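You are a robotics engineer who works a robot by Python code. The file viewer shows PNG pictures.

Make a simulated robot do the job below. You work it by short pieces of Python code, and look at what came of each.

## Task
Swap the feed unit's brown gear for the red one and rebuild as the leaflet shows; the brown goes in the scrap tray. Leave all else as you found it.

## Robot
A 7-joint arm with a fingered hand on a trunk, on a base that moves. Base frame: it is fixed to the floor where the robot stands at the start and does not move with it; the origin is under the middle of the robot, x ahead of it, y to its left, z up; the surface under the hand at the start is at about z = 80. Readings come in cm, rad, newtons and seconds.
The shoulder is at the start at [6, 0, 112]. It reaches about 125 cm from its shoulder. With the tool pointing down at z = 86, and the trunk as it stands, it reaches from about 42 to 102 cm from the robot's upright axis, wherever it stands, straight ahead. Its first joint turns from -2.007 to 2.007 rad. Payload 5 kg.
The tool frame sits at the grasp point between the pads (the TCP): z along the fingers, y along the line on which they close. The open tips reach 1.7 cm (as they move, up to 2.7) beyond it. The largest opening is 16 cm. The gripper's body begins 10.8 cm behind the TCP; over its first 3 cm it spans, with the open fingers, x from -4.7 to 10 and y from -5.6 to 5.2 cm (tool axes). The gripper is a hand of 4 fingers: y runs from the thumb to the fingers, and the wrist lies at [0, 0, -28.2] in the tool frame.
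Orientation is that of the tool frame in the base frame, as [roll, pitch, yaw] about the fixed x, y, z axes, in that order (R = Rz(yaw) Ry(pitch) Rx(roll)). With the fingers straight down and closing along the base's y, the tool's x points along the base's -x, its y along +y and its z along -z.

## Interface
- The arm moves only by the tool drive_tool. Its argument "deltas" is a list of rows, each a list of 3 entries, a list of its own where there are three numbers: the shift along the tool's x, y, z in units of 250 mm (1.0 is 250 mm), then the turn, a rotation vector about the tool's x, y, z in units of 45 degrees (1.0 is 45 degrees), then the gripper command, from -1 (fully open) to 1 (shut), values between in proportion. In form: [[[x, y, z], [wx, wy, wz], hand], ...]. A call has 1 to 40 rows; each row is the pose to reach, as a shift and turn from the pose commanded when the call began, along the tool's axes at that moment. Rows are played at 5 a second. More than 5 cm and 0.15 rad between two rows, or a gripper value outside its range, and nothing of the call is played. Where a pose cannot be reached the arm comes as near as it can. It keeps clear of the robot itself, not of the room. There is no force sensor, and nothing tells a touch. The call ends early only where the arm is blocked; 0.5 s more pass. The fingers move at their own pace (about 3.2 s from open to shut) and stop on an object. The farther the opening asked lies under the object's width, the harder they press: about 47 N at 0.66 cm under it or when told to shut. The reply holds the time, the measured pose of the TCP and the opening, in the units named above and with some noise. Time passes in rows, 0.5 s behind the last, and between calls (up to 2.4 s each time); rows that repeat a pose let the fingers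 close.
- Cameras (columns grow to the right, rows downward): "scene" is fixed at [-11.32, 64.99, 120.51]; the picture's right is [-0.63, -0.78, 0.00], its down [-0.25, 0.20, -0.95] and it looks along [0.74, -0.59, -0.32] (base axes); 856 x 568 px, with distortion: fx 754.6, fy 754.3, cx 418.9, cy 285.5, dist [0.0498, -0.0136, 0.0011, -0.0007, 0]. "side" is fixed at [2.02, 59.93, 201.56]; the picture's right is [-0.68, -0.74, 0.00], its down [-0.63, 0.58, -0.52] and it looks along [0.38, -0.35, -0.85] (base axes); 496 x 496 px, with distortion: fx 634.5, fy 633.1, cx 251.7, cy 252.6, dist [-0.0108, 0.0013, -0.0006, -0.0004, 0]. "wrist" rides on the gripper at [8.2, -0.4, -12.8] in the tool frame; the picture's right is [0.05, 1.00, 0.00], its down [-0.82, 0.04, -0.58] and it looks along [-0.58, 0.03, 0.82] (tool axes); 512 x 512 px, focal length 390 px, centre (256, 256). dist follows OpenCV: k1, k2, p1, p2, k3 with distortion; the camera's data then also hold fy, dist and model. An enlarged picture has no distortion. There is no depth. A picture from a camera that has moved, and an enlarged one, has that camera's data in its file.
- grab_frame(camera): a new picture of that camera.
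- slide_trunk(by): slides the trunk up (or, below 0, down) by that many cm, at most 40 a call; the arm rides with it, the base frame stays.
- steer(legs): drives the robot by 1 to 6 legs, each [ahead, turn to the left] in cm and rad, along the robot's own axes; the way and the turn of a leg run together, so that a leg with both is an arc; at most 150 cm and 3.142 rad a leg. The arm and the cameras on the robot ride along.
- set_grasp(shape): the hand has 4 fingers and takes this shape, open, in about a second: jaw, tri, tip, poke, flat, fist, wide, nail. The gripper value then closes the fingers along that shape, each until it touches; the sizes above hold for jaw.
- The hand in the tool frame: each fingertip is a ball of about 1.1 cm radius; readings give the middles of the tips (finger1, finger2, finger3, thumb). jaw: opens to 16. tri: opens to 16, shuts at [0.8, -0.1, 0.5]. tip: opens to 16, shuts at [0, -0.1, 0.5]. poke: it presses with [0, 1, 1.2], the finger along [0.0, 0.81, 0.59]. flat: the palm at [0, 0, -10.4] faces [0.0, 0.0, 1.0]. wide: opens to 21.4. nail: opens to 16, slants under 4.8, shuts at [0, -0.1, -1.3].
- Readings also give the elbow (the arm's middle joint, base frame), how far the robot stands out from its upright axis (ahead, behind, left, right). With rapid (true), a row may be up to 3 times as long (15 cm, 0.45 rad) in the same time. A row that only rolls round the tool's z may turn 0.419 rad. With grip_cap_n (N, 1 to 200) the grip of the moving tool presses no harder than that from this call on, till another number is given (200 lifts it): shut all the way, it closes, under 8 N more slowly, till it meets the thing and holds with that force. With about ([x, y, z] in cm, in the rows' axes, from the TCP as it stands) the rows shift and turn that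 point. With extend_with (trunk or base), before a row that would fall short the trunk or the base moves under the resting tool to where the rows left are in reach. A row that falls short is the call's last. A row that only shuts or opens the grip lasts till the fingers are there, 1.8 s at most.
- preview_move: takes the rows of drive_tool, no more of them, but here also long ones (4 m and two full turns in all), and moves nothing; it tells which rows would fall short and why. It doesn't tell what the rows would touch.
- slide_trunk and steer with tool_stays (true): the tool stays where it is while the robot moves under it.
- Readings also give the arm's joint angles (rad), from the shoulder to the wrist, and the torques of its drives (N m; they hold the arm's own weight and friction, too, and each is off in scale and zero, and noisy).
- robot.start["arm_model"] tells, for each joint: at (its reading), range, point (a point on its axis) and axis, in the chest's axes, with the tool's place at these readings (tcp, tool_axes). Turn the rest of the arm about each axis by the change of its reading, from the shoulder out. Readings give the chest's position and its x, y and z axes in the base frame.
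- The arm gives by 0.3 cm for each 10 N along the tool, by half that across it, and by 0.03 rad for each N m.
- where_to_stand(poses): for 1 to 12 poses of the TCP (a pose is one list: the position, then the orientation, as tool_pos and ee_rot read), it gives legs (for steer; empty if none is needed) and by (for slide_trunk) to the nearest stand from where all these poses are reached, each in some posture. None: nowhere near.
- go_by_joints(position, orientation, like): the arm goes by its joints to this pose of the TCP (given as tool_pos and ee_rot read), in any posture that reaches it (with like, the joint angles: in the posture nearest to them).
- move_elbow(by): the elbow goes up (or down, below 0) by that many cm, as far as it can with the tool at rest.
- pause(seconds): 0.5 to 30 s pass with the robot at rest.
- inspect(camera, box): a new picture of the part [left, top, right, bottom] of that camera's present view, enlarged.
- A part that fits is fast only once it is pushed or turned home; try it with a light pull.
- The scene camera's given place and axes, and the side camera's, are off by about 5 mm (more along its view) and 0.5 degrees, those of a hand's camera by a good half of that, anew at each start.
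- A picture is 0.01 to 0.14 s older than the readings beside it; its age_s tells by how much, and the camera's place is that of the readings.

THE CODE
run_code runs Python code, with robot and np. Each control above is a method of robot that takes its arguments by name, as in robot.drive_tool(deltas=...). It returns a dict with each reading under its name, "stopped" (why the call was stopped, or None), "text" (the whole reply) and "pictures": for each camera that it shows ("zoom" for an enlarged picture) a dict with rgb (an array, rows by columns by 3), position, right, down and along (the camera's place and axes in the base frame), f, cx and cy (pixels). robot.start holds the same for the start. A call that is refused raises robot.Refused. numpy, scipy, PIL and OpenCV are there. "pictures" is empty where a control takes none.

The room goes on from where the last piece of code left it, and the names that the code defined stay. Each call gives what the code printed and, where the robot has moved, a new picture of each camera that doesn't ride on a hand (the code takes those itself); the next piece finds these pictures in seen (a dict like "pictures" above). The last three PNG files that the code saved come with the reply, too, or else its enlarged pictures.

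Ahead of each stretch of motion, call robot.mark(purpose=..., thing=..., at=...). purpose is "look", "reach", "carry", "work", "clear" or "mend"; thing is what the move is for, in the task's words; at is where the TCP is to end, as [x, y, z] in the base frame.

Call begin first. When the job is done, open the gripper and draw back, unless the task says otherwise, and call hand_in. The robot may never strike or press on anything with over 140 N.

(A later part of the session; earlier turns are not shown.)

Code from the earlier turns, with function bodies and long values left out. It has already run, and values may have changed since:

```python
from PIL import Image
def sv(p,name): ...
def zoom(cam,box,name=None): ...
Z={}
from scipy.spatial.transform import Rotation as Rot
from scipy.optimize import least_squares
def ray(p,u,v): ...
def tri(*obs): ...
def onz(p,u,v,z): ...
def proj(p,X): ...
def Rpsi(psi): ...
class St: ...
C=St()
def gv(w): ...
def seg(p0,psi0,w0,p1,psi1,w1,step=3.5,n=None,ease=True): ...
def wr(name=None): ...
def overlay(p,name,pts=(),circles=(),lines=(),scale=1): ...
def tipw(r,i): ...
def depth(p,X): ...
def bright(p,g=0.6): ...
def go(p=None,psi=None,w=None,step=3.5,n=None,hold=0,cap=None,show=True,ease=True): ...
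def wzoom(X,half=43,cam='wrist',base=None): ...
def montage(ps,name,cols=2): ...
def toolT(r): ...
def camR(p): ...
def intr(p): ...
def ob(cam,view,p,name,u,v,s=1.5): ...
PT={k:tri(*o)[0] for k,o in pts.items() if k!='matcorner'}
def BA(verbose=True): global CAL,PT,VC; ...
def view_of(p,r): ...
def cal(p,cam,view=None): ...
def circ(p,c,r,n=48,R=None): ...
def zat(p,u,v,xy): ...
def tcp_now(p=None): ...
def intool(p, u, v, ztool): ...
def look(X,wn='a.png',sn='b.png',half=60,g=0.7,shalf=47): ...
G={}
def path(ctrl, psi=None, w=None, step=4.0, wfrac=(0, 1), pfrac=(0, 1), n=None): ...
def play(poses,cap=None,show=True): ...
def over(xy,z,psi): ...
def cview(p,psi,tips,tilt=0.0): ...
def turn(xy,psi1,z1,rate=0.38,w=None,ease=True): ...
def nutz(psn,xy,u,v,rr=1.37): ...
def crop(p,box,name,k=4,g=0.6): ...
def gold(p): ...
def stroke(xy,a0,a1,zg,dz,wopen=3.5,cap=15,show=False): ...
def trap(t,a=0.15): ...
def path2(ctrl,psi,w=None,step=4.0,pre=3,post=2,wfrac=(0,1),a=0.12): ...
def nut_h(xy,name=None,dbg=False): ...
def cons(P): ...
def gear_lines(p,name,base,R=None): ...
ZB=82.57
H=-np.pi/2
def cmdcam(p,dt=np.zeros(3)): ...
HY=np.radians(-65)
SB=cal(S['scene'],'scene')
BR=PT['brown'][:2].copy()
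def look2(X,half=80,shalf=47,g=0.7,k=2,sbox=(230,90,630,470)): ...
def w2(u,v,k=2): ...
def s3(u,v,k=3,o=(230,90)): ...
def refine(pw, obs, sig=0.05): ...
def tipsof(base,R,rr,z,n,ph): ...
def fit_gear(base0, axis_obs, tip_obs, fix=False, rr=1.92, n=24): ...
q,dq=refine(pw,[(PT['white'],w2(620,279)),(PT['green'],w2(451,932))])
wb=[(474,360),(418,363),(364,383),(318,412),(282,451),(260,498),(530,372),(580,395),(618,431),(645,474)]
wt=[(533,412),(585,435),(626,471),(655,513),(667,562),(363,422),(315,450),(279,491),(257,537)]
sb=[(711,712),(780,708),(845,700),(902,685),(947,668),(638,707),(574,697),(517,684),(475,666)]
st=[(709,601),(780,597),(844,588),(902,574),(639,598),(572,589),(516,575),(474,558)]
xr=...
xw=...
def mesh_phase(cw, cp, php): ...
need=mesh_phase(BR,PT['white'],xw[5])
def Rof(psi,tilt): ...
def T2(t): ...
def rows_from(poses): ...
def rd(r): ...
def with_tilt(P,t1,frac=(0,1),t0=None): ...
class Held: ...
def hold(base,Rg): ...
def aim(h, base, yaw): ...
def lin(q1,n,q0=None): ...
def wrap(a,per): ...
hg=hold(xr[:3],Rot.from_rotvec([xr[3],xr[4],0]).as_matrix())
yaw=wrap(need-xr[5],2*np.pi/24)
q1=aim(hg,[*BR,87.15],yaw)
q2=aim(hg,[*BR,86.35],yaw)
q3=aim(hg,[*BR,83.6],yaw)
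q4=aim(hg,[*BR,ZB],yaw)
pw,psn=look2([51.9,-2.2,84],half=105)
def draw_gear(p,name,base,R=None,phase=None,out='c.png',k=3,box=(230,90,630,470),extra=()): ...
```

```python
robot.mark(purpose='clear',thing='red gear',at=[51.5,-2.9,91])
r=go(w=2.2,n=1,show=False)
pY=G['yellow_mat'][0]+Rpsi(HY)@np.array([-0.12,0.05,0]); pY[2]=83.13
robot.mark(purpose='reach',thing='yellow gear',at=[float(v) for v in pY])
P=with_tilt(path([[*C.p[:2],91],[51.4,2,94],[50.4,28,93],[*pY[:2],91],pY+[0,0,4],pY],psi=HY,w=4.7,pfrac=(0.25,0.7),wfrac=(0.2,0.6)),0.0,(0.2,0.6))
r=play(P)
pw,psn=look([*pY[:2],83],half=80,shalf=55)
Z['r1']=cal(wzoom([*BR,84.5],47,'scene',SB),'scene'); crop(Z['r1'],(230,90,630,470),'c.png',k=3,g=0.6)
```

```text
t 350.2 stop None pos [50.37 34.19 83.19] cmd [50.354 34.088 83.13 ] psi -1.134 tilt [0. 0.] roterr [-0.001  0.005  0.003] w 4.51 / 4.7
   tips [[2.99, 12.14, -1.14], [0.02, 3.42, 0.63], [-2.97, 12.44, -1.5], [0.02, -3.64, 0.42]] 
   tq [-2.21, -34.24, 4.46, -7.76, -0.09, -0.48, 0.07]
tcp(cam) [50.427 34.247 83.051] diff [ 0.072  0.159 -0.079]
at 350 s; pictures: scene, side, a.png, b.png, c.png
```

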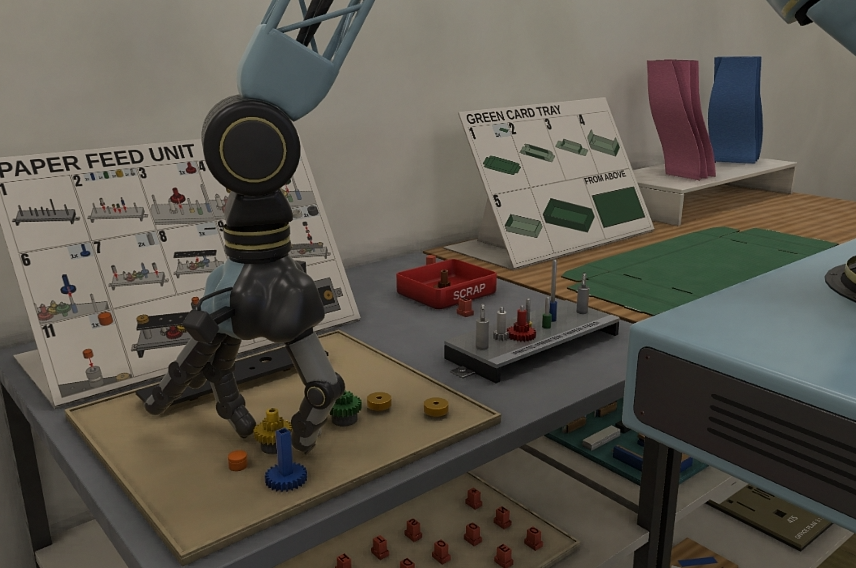

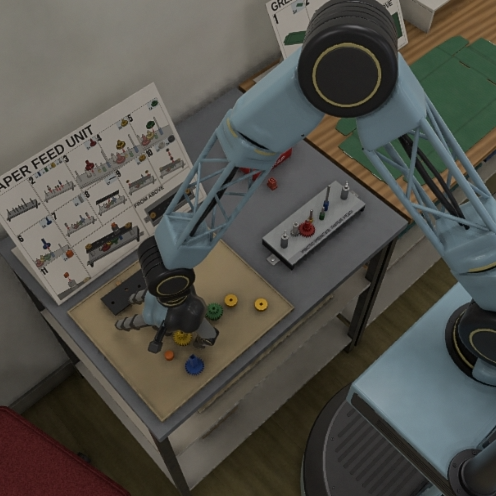

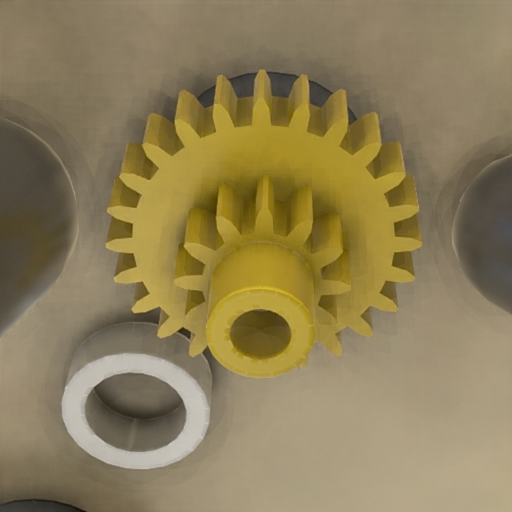

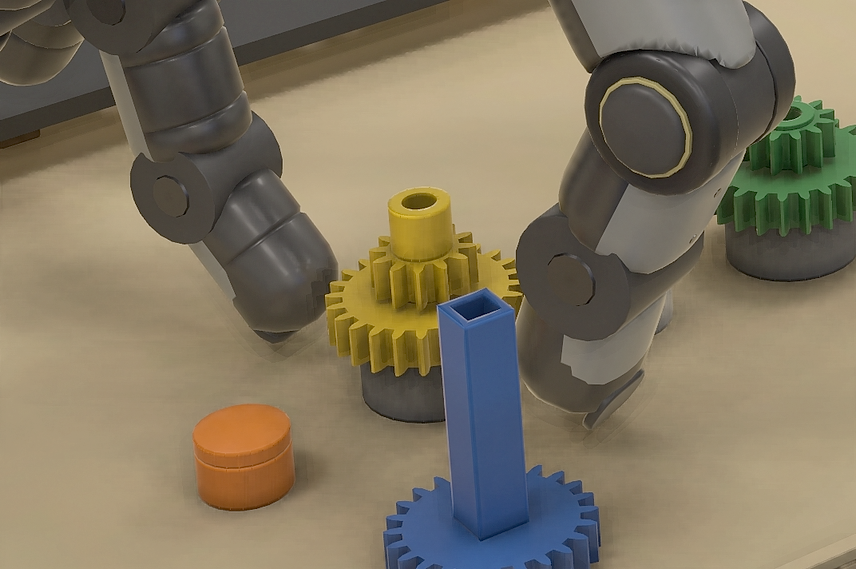

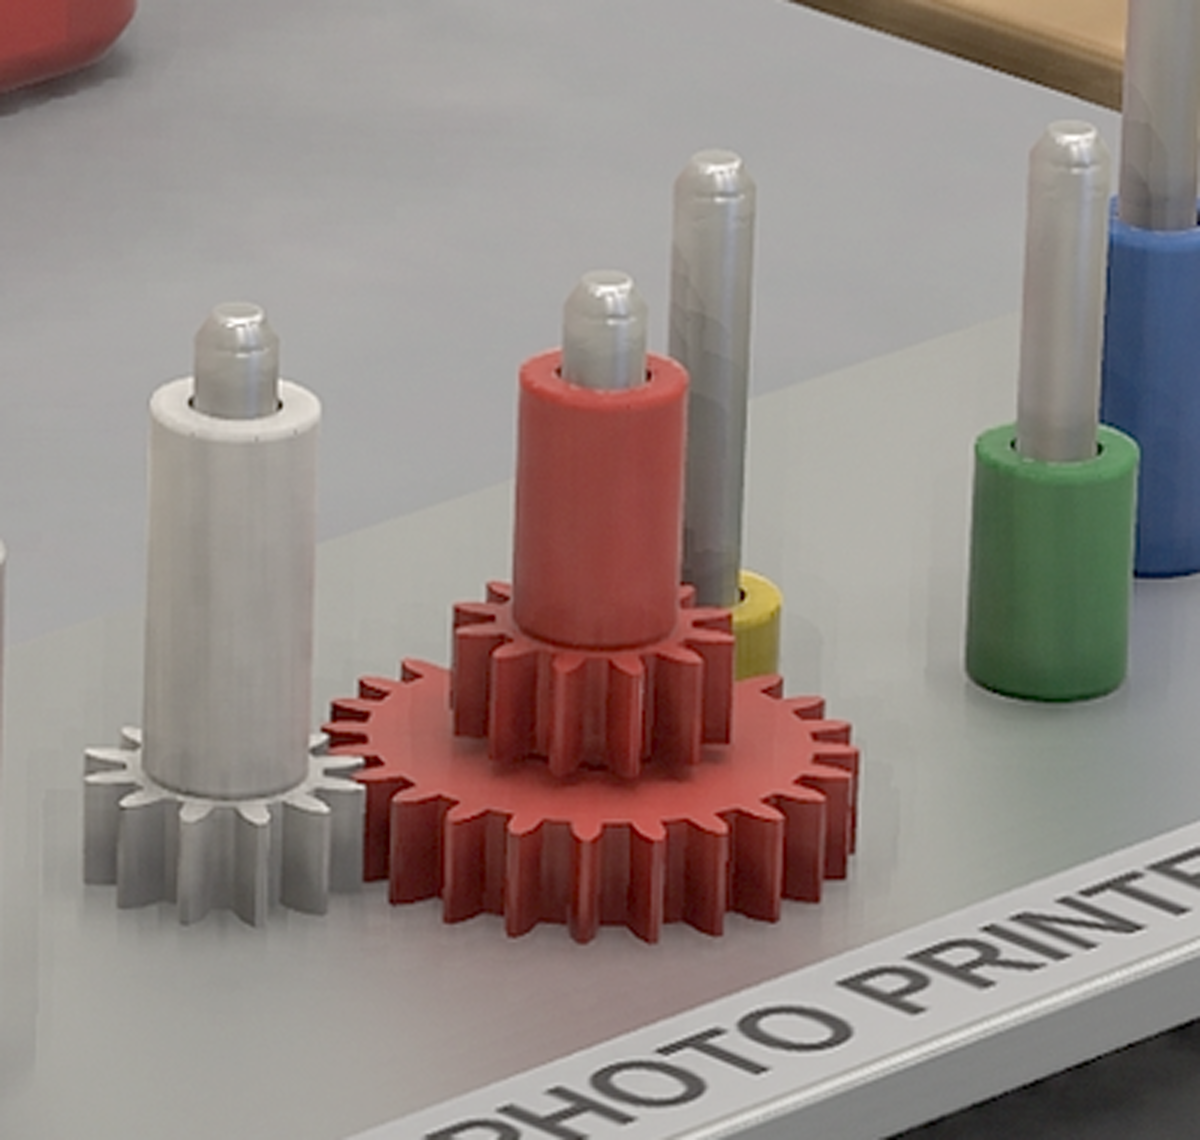

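```python
xp=fit_gear([*BR,ZB+0.9],[],[(Z['r1'],s3(*a),0.8) for a in [(457,607),(457,634),(497,659),(563,669),(633,668),(695,654),(733,635),(730,612),(493,583),(691,587)]],fix=True,rr=1.02,n=12)
PH={'red_pinion':xp[5]}
q=cmdcam(pw)
wt=[(106,213),(106,246),(114,279),(133,309),(419,209),(422,243),(415,277),(397,308),(371,335),(159,335),(118,180),(405,176)]
wb=[(263,69),(221,74),(304,74),(184,91),(343,90)]
xy_=fit_gear([50.35,34.05,82.2],[(q,(260,333),2.7),(psn,(419,201),2.7)],[(q,a,0.8) for a in wt]+[(q,a,0) for a in wb])
az=C.psi+np.pi/2; d=wrap(xy_[5]+np.pi/24-az,2*np.pi/24); print('turn to gap',np.degrees(d),'in tool',Rpsi(C.psi).T@(xy_[:3]-C.p))
```

```text
base [51.566 -2.928 83.47 ] tilt(deg about x,y) [-0.026  0.088] phase deg 0.52 r 1.006 rms 0.76
base [50.306 34.099 82.22 ] tilt(deg about x,y) [0.731 0.137] phase deg 13.40 r 1.922 rms 1.75
turn to gap -4.10211765776994 in tool [ 0.031 -0.039  0.91 ]
at 350 s; pictures: none, as the robot has not moved
```

```python
ps=C.psi+d; p1=C.p+Rpsi(ps)@np.array([0.04,0,0])
r=play([(p1,ps,C.w),(p1,ps,0.0)],cap=12)
YE=PT['yellow'][:2].copy()
needY=mesh_phase(YE,BR,PH['red_pinion'])
# hand angle near -90 deg that brings the wheel to the needed phase
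dps=(H-C.psi)+wrap(needY-(xy_[5]+(H-C.psi)),2*np.pi/24); print(np.degrees(needY),np.degrees(C.psi+dps))
robot.mark(purpose='carry',thing='yellow gear',at=[52.8,-5.39,84.4])
r=play(path([[*C.p[:2],90],[50.6,29,93],[52.8,4,93],[*YE,92],[*YE,88.35]],psi=C.psi+dps,step=4.0,pfrac=(0.25,0.8)))
pw,psn=look2([52.4,-4.8,87.3],half=105)
```

```text
t 352.1 stop None pos [50.42 34.26 82.93] cmd [50.34  34.125 83.13 ] psi -1.206 tilt [0. 0.] roterr [-0.007  0.     0.002] w 3.43 / 0.0
   tips [[2.97, 11.34, -0.5], [-0.06, 2.68, 0.7], [-3.03, 11.41, -0.67], [-0.04, -2.9, 0.37]] 
   tq [-1.46, -34.08, 5.04, -8.44, -0.09, -0.31, -0.04]
2.5072266293951198 -94.9927733706049
t 356.4 stop None pos [52.85 -5.21 88.46] cmd [52.809 -5.376 88.35 ] psi -1.658 tilt [0. 0.] roterr [-0.001  0.001 -0.002] w 3.3 / 0.0
   tips [[3.01, 9.99, 0.32], [-0.06, 2.68, 0.7], [-3.01, 9.36, 0.48], [-0.04, -2.9, 0.37]] 
   tq [-2.11, -26.61, 2.77, -7.37, -0.13, -0.31, 0.05]
at 356 s; pictures: scene, side, a.png, b.png
```

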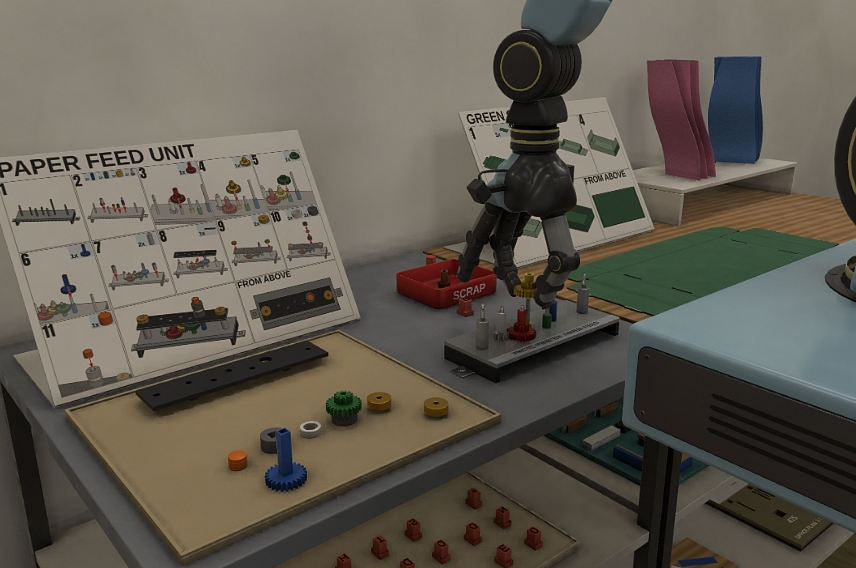

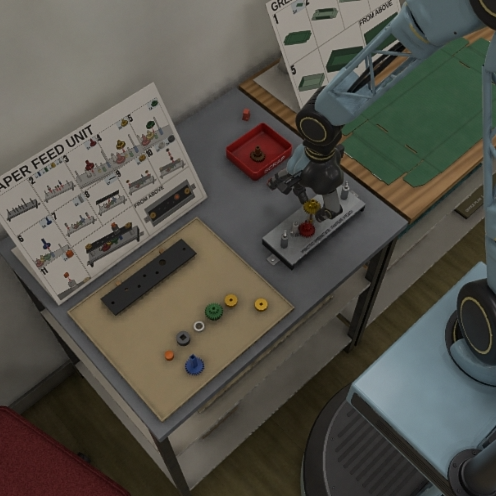

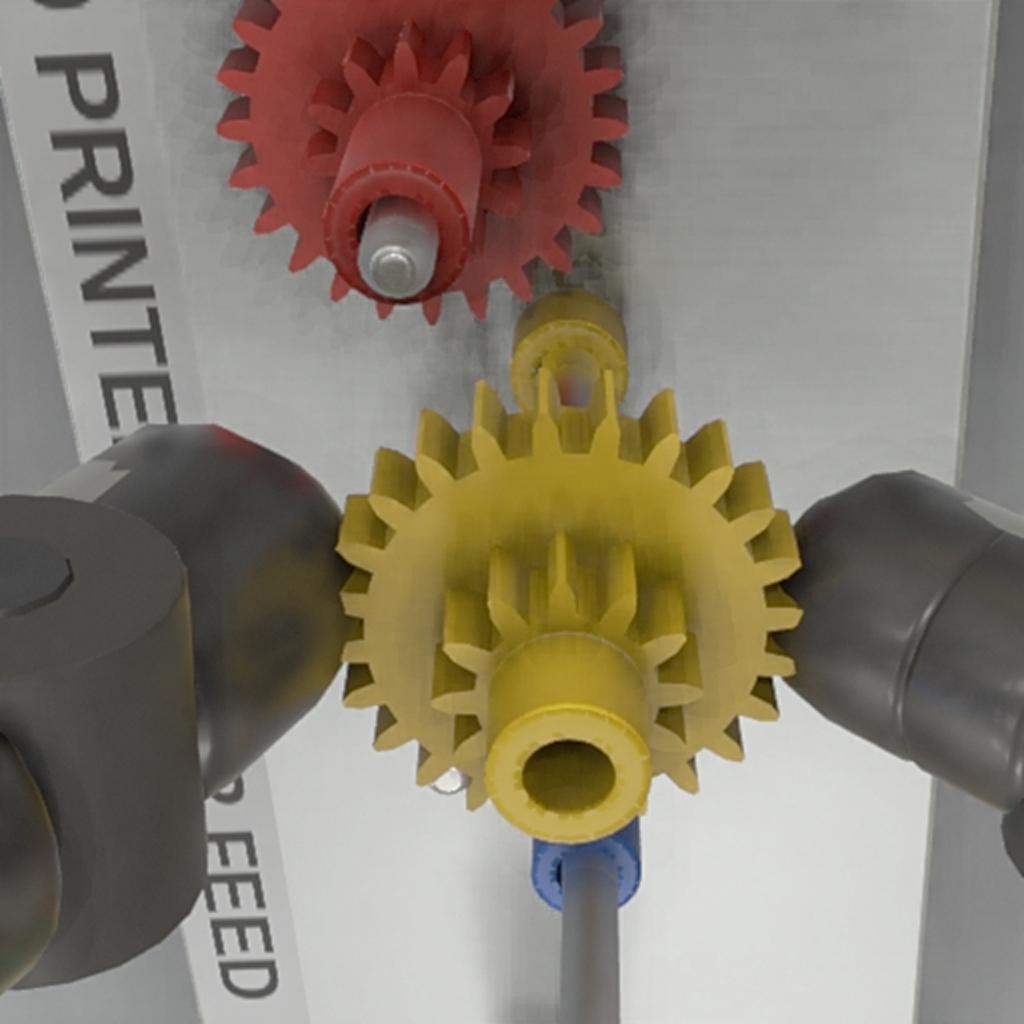

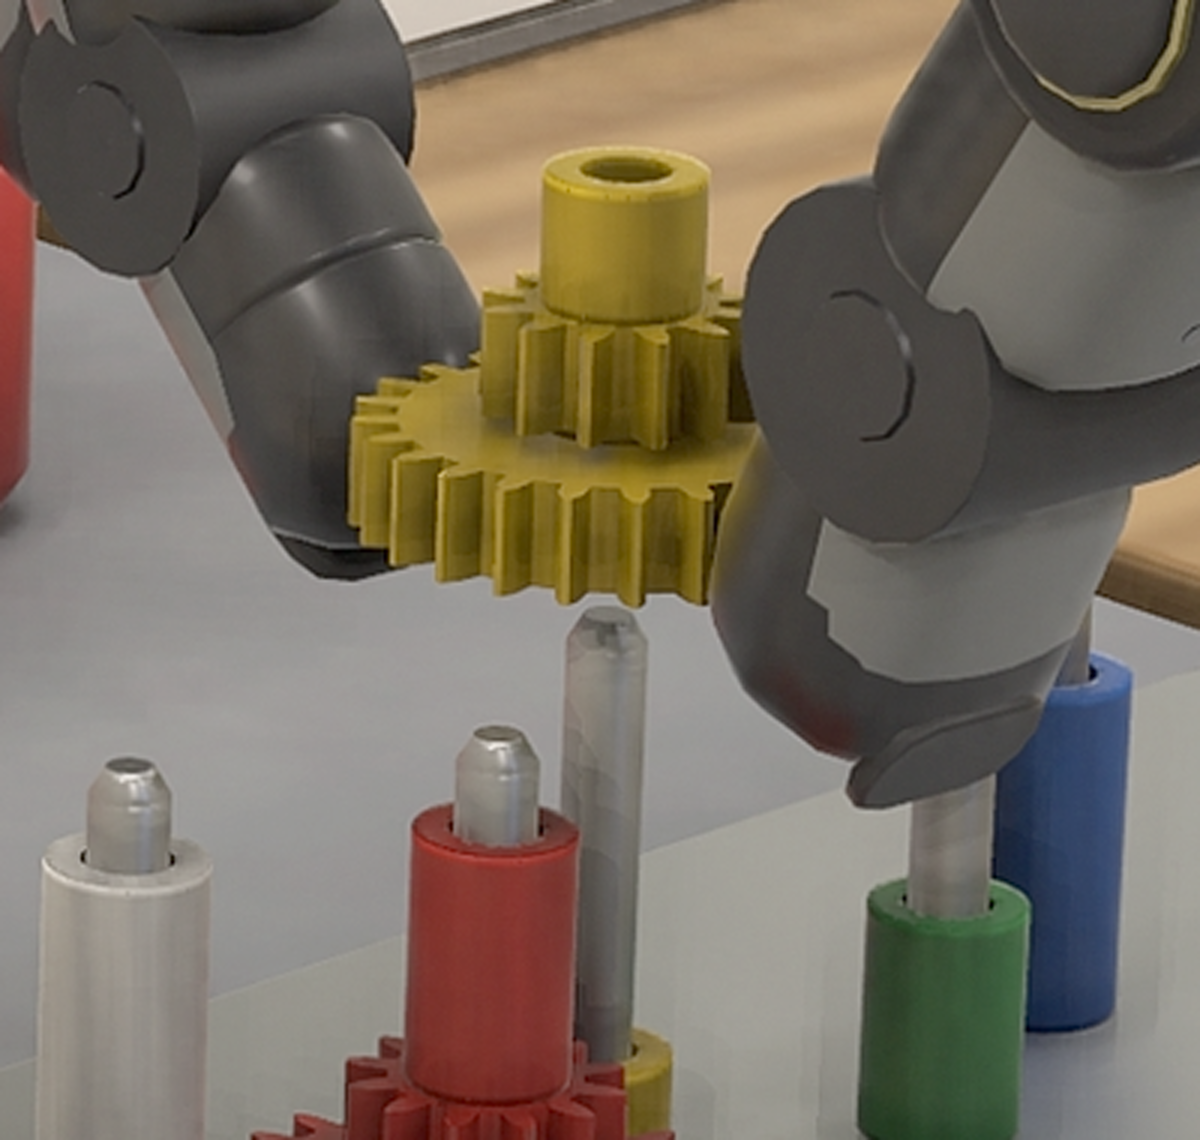

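```python
q,dq=refine(pw,[(PT['brown'],w2(393,265)),(PT['green'],w2(448,779))])
wb=[(545,369),(608,371),(482,381),(427,410),(381,449),(669,390),(722,421),(762,461),(787,511)]
wt=[(545,415),(611,417),(478,428),(419,459),(371,499),(337,548),(676,435),(732,468),(775,512),(800,563),(803,614),(795,669),(778,717),(741,757),(696,791),(376,749),(345,704),(420,784)]
sb=[(637,606),(565,604),(700,603),(498,594),(441,581),(393,565)]
st=[(637,501),(565,498),(703,499),(501,488),(443,476),(395,459),(366,440),(354,420),(358,398)]
xg=fit_gear([*YE,87.45],[(q,w2(569,775),2.7),(psn,s3(626,169),2.7)],[(q,w2(*a),0) for a in wb]+[(q,w2(*a),0.8) for a in wt]+[(psn,s3(*a),0) for a in sb]+[(psn,s3(*a),0.8) for a in st])
xp=fit_gear([*BR,ZB+0.9],[],[(q,w2(*a),0.8) for a in [(405,43),(463,55),(349,62),(510,100),(529,156),(309,110),(516,212)]],fix=True,rr=1.02,n=12)
print('pin',proj(psn,PT['yellow']),s3(607,614),PT['yellow'],np.degrees(mesh_phase(YE,BR,xp[5])))
```

```text
cam shift [-0.015 -0.073 -0.007] res [ 0.823  1.077 -1.071 -0.866]
base [52.805 -5.408 87.566] tilt(deg about x,y) [0.538 1.378] phase deg 2.43 r 1.904 rms 0.71
base [51.529 -2.929 83.471] tilt(deg about x,y) [-0.    -0.006] phase deg 0.48 r 1.015 rms 0.58
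pin [432.488 293.84 ] (432.0, 294.33333333333337) [52.809 -5.376 86.886] 2.526152132113794
at 356 s; pictures: none, as the robot has not moved
```

```python
hg=hold(xg[:3],Rot.from_rotvec([xg[3],xg[4],0]).as_matrix()); yaw=wrap(mesh_phase(YE,BR,xp[5])-xg[5],2*np.pi/24)
q1=aim(hg,[*YE,87.15],yaw); q2=aim(hg,[*YE,86.3],yaw); q3=aim(hg,[*YE,84.5],yaw); q4=aim(hg,[*YE,83.72],yaw); print(q4)
robot.mark(purpose='work',thing='yellow gear',at=[float(v) for v in q4[0]])
r=play(lin(q1,2)+lin(q2,3,q1)+lin(q3,4,q2)+lin(q4,3,q3))
pw,psn=look2([52.4,-4.8,84.5],half=105)
draw_gear(psn,'yellow',[*YE,ZB+0.9],out='b.png')
```

```text
(array([52.794, -5.336, 84.504]), -1.6562027995063704, np.float64(0.0), array([0.025, 0.007]))
t 359.1 stop None pos [52.89 -5.29 84.5 ] cmd [52.794 -5.336 84.504] psi -1.656 tilt [0.025 0.007] roterr [ 0.003  0.003 -0.005] w 3.3 / 0.0
   tips [[3.01, 9.99, 0.32], [-0.06, 2.68, 0.7], [-3.01, 9.36, 0.48], [-0.04, -2.9, 0.37]] 
   tq [-2.63, -27.8, 2.24, -6.64, -0.12, -0.6, 0.09]
at 359 s; pictures: scene, side, a.png, b.png
```

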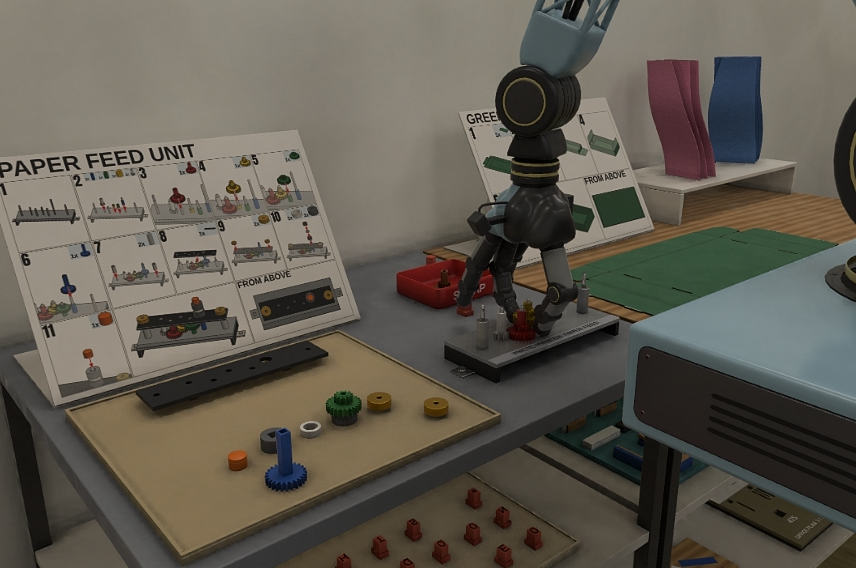

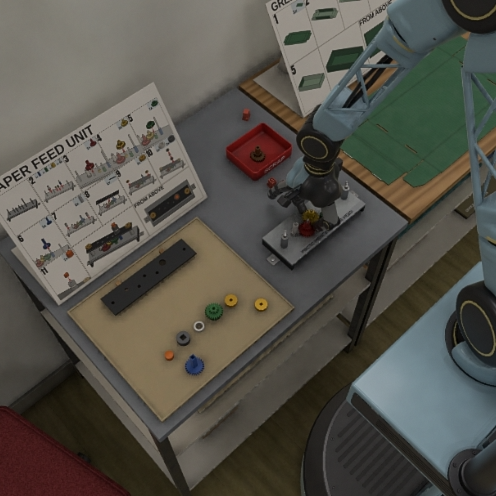

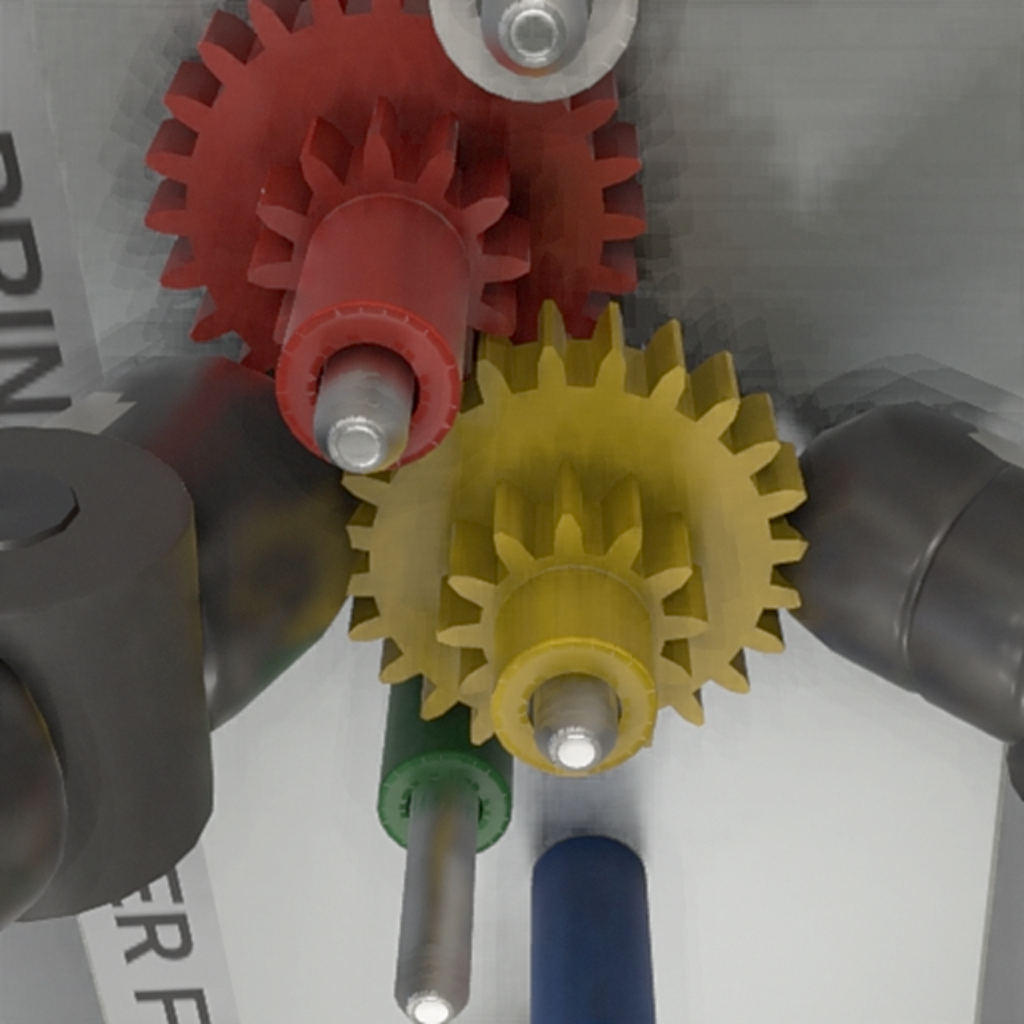

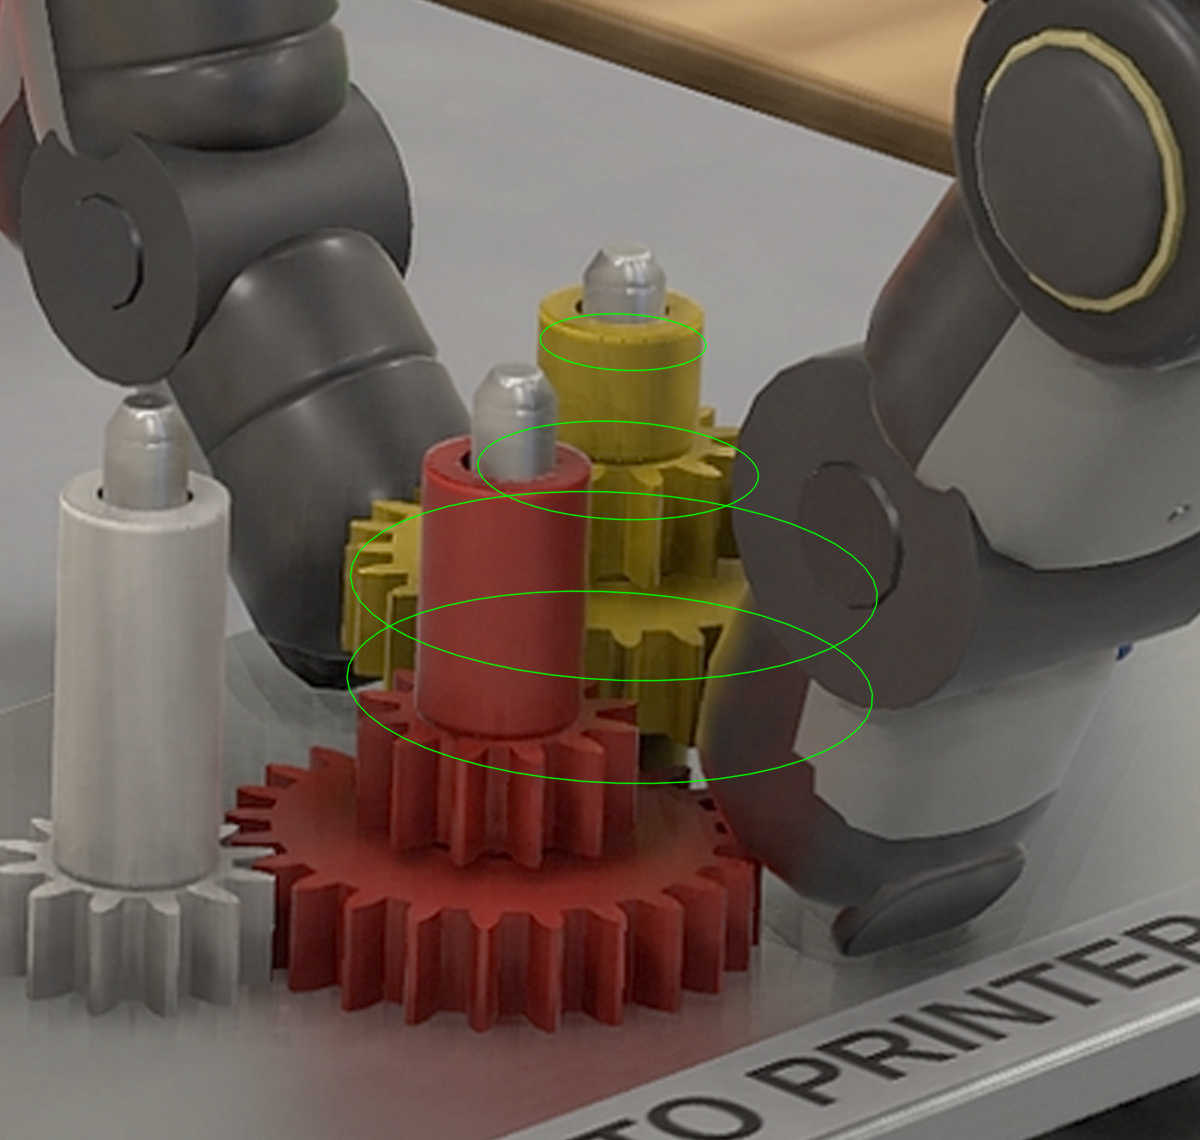

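```python
robot.mark(purpose='clear',thing='yellow gear',at=[52.8,-5.3,91])
r=go(w=4.6,n=1,show=False)
pG=np.array([50.47,25.63,83.1])
robot.mark(purpose='reach',thing='green gear',at=[float(v) for v in pG])
P=with_tilt(path([[*C.p[:2],91],[52.5,0,93.5],[50.5,20,92.5],[*pG[:2],90],pG+[0,0,4],pG],psi=H,w=4.7,pfrac=(0.3,0.7)),0.0,(0.3,0.7))
r=play(P)
pw,psn=look([*pG[:2],83],half=80,shalf=55)
Z['r2']=cal(wzoom([*YE,84.8],47,'scene',SB),'scene'); crop(Z['r2'],(230,90,630,470),'c.png',k=3,g=0.6)
```

```text
t 364.4 stop None pos [50.46 25.77 82.96] cmd [50.47 25.63 83.1 ] psi -1.571 tilt [0. 0.] roterr [-0.    -0.001 -0.002] w 4.59 / 4.7
   tips [[3.01, 12.5, -1.55], [0.06, 3.35, 0.57], [-2.98, 12.5, -1.5], [-0.01, -3.62, 0.53]] 
   tq [-2.69, -32.39, 3.12, -6.19, -0.09, -0.39, -0.1]
tcp(cam) [50.356 25.715 82.897] diff [-0.114  0.085 -0.203]
at 364 s; pictures: scene, side, a.png, b.png, c.png
```

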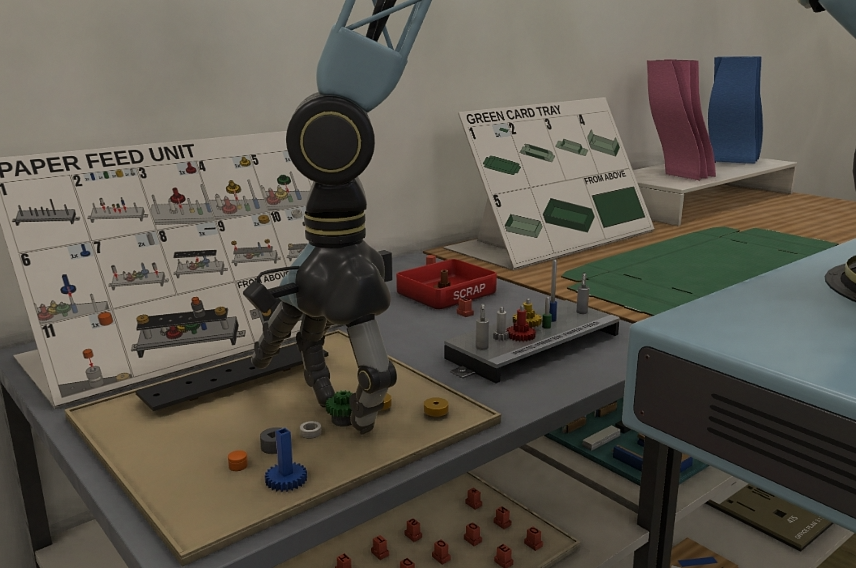

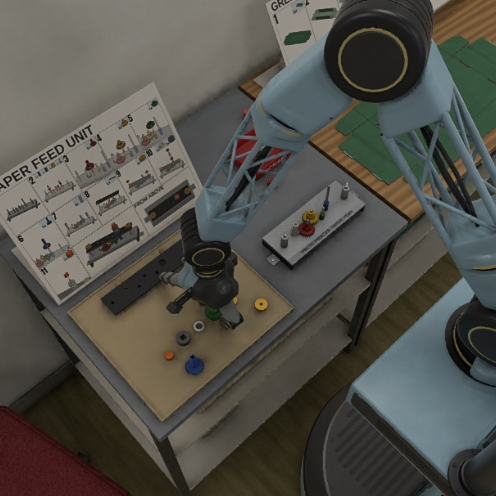

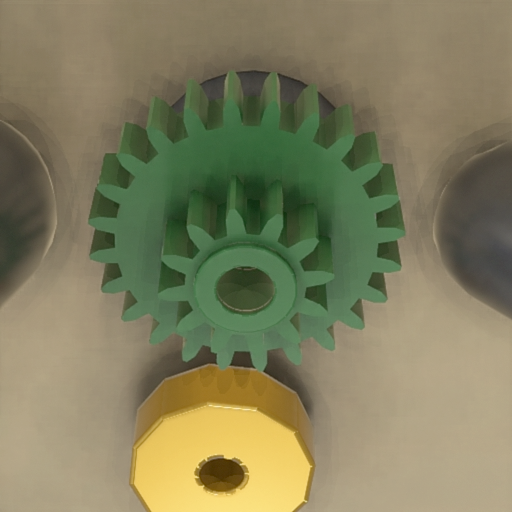

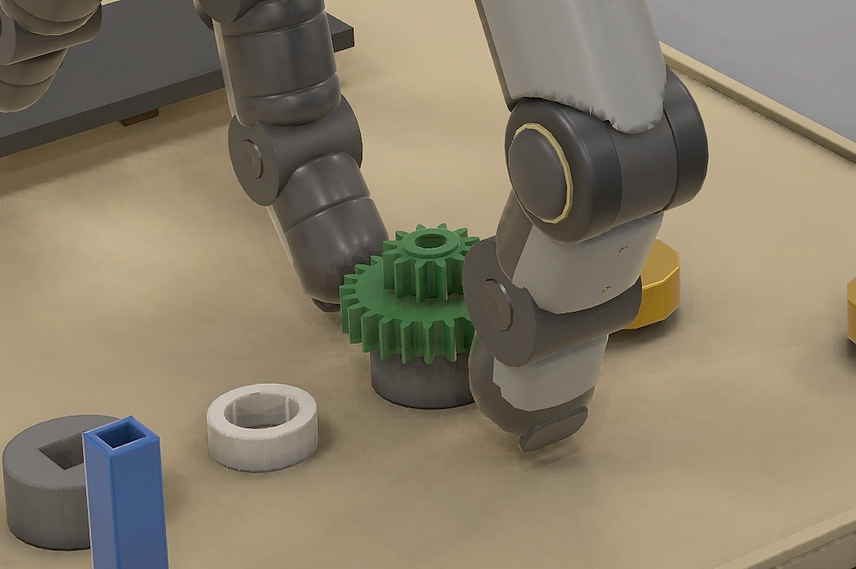

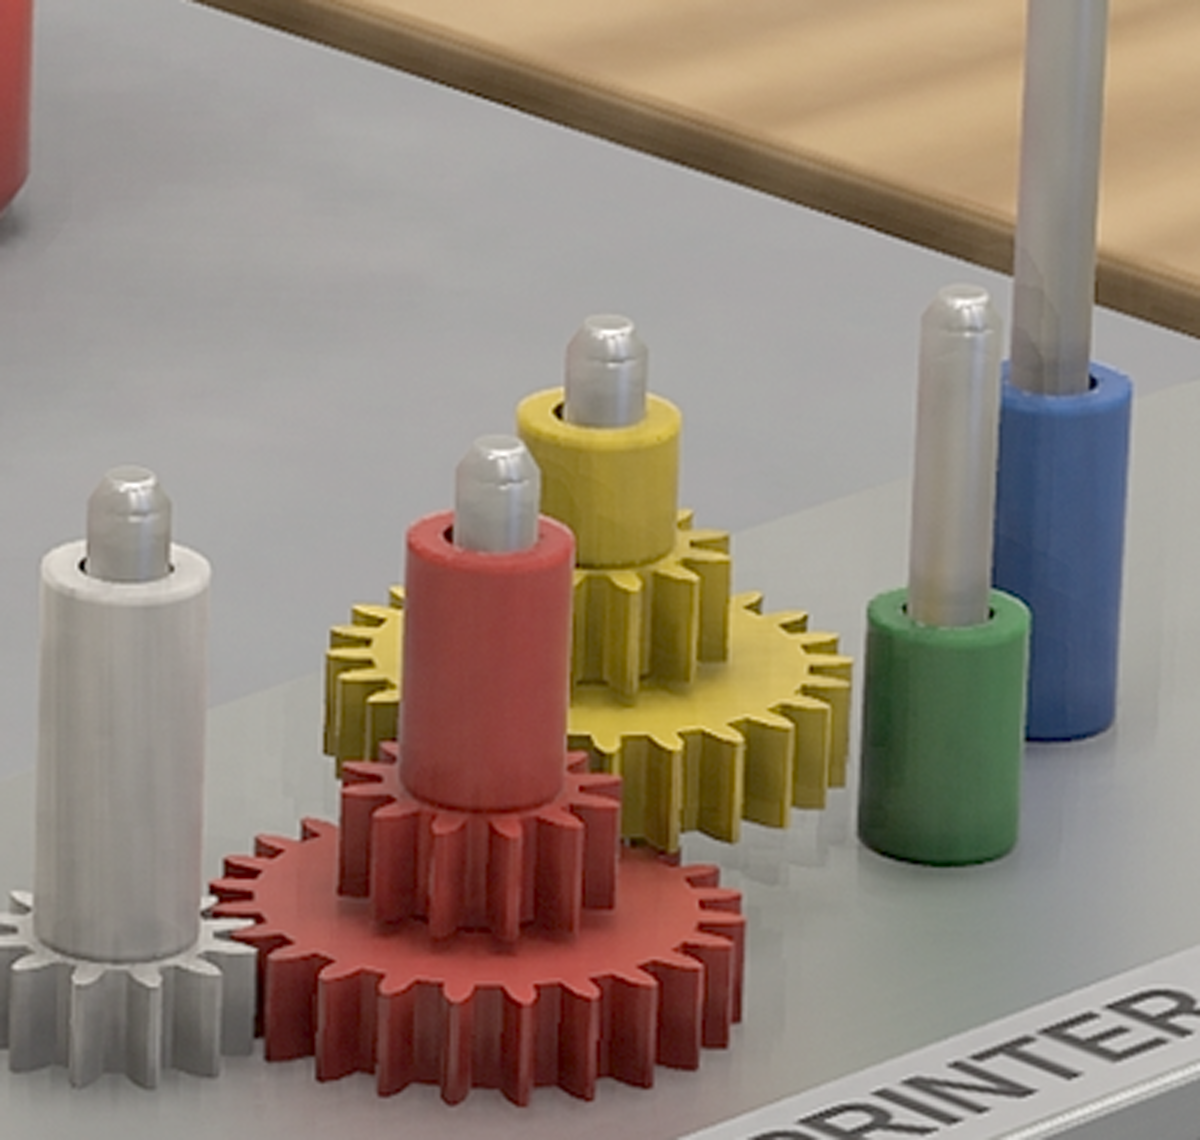

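```python
xp=fit_gear([*YE,ZB+1.8],[],[(Z['r2'],s3(*a),0.8) for a in [(630,589),(696,577),(729,555),(728,533),(689,510)]],fix=True,rr=1.01,n=12)
PH['yellow_pinion']=xp[5]
q=cmdcam(pw)
wt=[(89,220),(91,254),(102,289),(122,319),(150,342),(403,233),(401,266),(386,299),(363,327),(333,349),(98,186),(396,199)]
wb=[(232,72),(274,72),(190,80),(314,86)]
xg=fit_gear([50.45,25.6,82.2],[(q,(245,289),1.8),(psn,(431,241),1.8)],[(q,a,0.8) for a in wt]+[(q,a,0) for a in wb])
d=wrap(xg[5]+np.pi/24-(C.psi+np.pi/2),2*np.pi/24); it=Rpsi(C.psi).T@(xg[:3]-C.p); print('turn to gap',np.degrees(d),'in tool',it)
```

```text
base [52.845 -5.362 84.378] tilt(deg about x,y) [-0.007  0.025] phase deg 29.16 r 1.006 rms 0.50
base [50.453 25.549 82.173] tilt(deg about x,y) [-0.354  0.072] phase deg 7.93 r 1.921 rms 0.87
turn to gap 0.4329436831787207 in tool [-0.081 -0.017  0.927]
at 364 s; pictures: none, as the robot has not moved
```

```python
p1=C.p+Rpsi(H)@np.array([-0.05,0,0])
r=play([(p1,H,C.w),(p1,H,0.0)],cap=12)
GR=PT['green'][:2].copy()
needG=mesh_phase(GR,YE,PH['yellow_pinion'])
d0=np.radians(-101)-C.psi; dps=d0+wrap(needG-(xg[5]+d0),2*np.pi/24); print(np.degrees(needG),np.degrees(C.psi+dps))
robot.mark(purpose='carry',thing='green gear',at=[51.6,-7.85,85.3])
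r=play(path([[*C.p[:2],90],[50.6,21,93],[51.6,2,93],[*GR,92],[*GR,88.3]],psi=C.psi+dps,step=4.0,pfrac=(0.25,0.8)))
pw,psn=look2([51.9,-7.2,87.3],half=105)
```

```text
t 366.1 stop None pos [50.45 25.75 82.99] cmd [50.47 25.58 83.1 ] psi -1.571 tilt [0. 0.] roterr [-0.    -0.001 -0.002] w 3.28 / 0.0
   tips [[3.0, 11.09, -0.45], [-0.02, 2.76, 0.7], [-3.02, 11.09, -0.49], [0.0, -2.8, 0.37]] 
   tq [-1.44, -32.08, 3.43, -7.05, -0.08, -0.34, -0.04]
13.055220089824472 -99.87772359335425
t 370.0 stop None pos [51.6  -7.73 88.31] cmd [51.581 -7.832 88.3  ] psi -1.743 tilt [0. 0.] roterr [-0.007  0.001 -0.001] w 3.27 / 0.0
   tips [[2.99, 9.69, 0.39], [-0.02, 2.76, 0.7], [-3.01, 9.35, 0.42], [0.0, -2.8, 0.37]] 
   tq [-2.16, -25.76, 1.82, -7.82, -0.1, -0.28, 0.12]
at 370 s; pictures: scene, side, a.png, b.png
```

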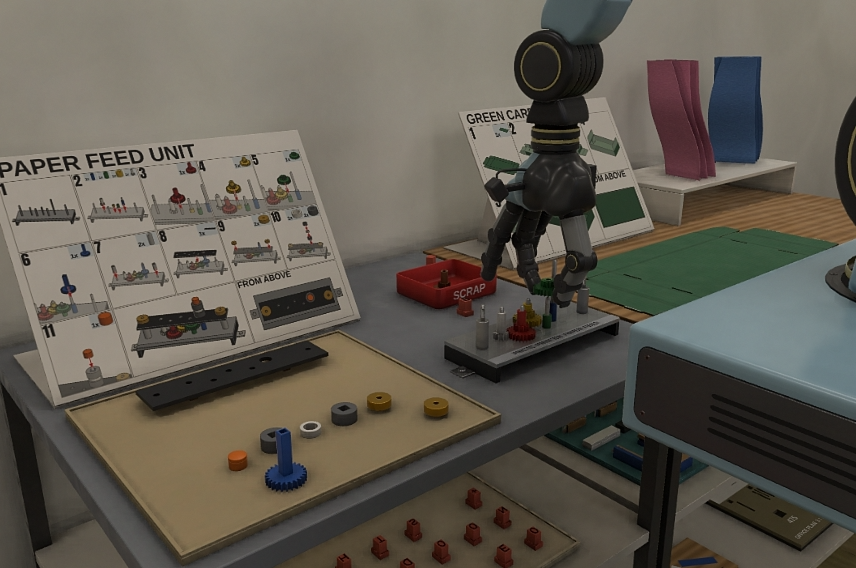

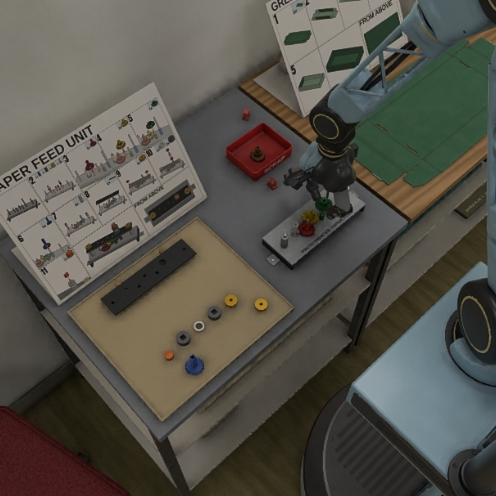

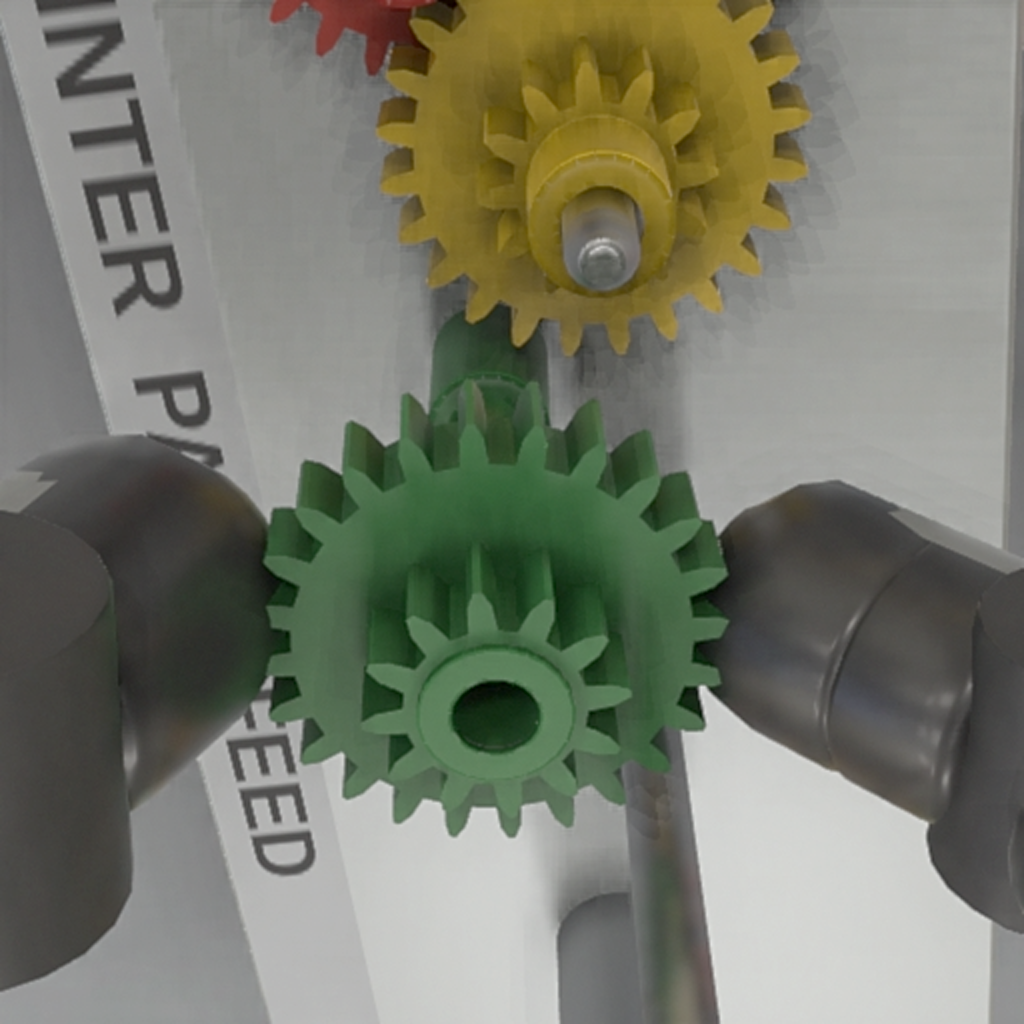

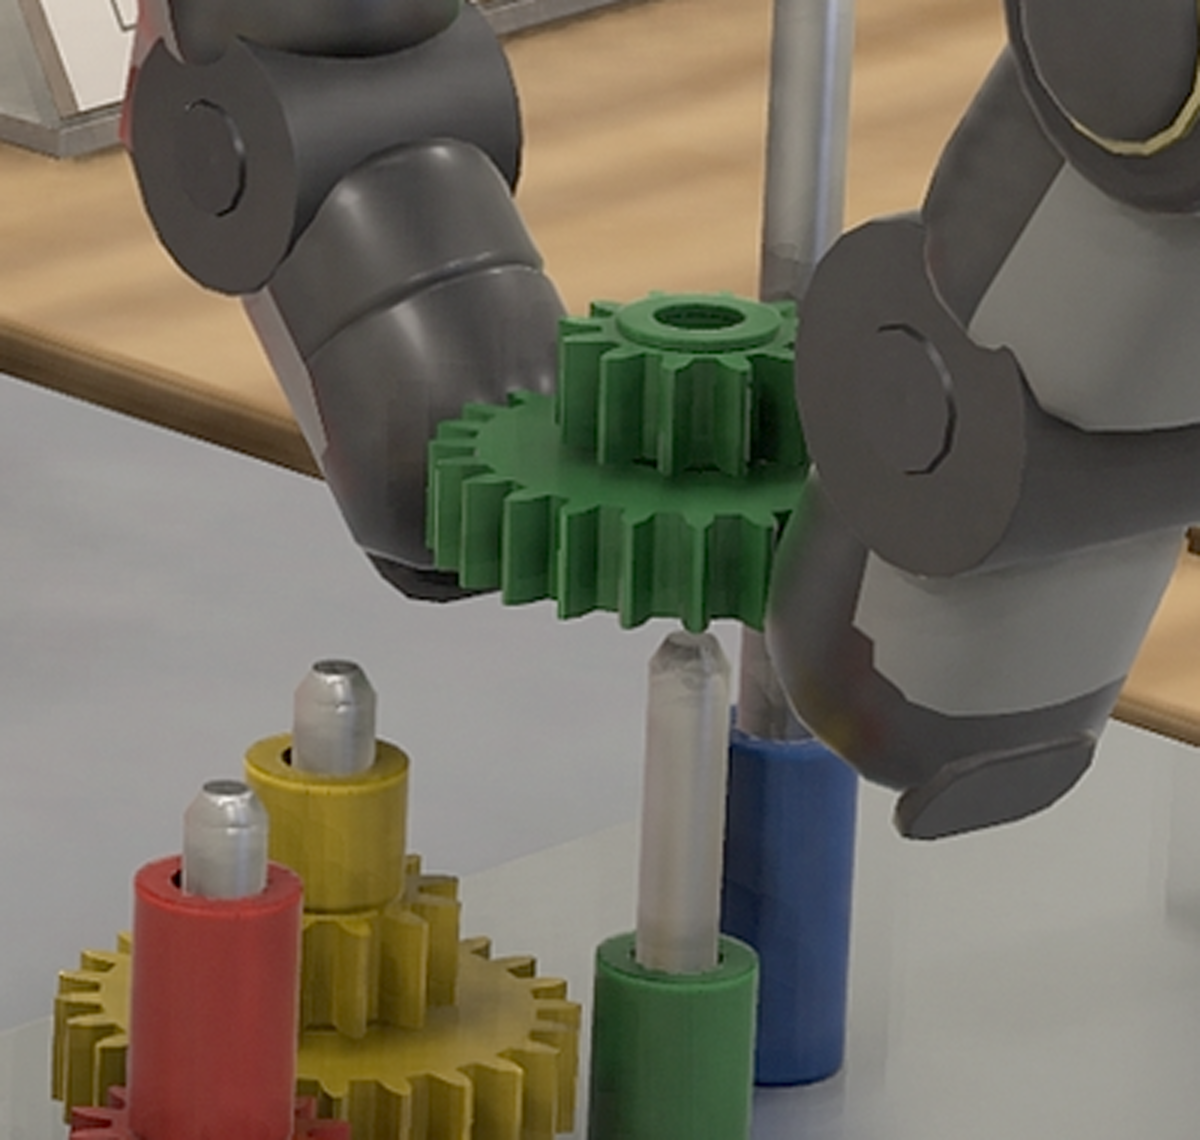

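```python
q,dq=refine(pw,[(PT['yellow'],w2(601,262))])
wb=[(470,380),(534,382),(407,394),(351,422),(305,461),(595,399),(648,430),(688,474),(711,522),(274,509)]
wt=[(470,429),(537,429),(403,442),(345,471),(297,513),(266,562),(602,448),(657,478),(700,522),(726,572),(729,624),(720,680),(703,728),(668,770),(271,717),(303,762),(345,796)]
sb=[(698,632),(627,628),(562,619),(506,604),(464,588),(437,569)]
st=[(700,527),(630,523),(564,514),(508,500),(466,483),(438,464),(430,443),(440,424),(467,406)]
xg=fit_gear([*GR,87.45],[(q,w2(496,715),1.8),(psn,s3(699,316),1.8)],[(q,w2(*a),0) for a in wb]+[(q,w2(*a),0.8) for a in wt]+[(psn,s3(*a),0) for a in sb]+[(psn,s3(*a),0.8) for a in st])
xp=fit_gear([*YE,ZB+1.8],[],[(q,w2(*a),0.8) for a in [(586,61),(648,71),(527,86),(697,113),(718,172),(486,140),(705,228),(499,252)]],fix=True,rr=1.01,n=12)
print('pin',proj(psn,PT['green']),s3(690,638),PT['green'],np.degrees(mesh_phase(GR,YE,xp[5])),np.degrees(mesh_phase(GR,xp[:2],xp[5])))
```

```text
cam shift [-0.016 -0.022  0.008] res [-0.08   0.146]
base [51.637 -7.855 87.511] tilt(deg about x,y) [0.747 1.894] phase deg 12.73 r 1.911 rms 0.67
base [52.842 -5.338 84.367] tilt(deg about x,y) [-0.002  0.009] phase deg 29.66 r 1.015 rms 0.76
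pin [460.128 301.68 ] (459.66666666666663, 302.33333333333337) [51.581 -7.832 86.89 ] 12.805272375953907 12.420330193321824
at 370 s; pictures: none, as the robot has not moved
```

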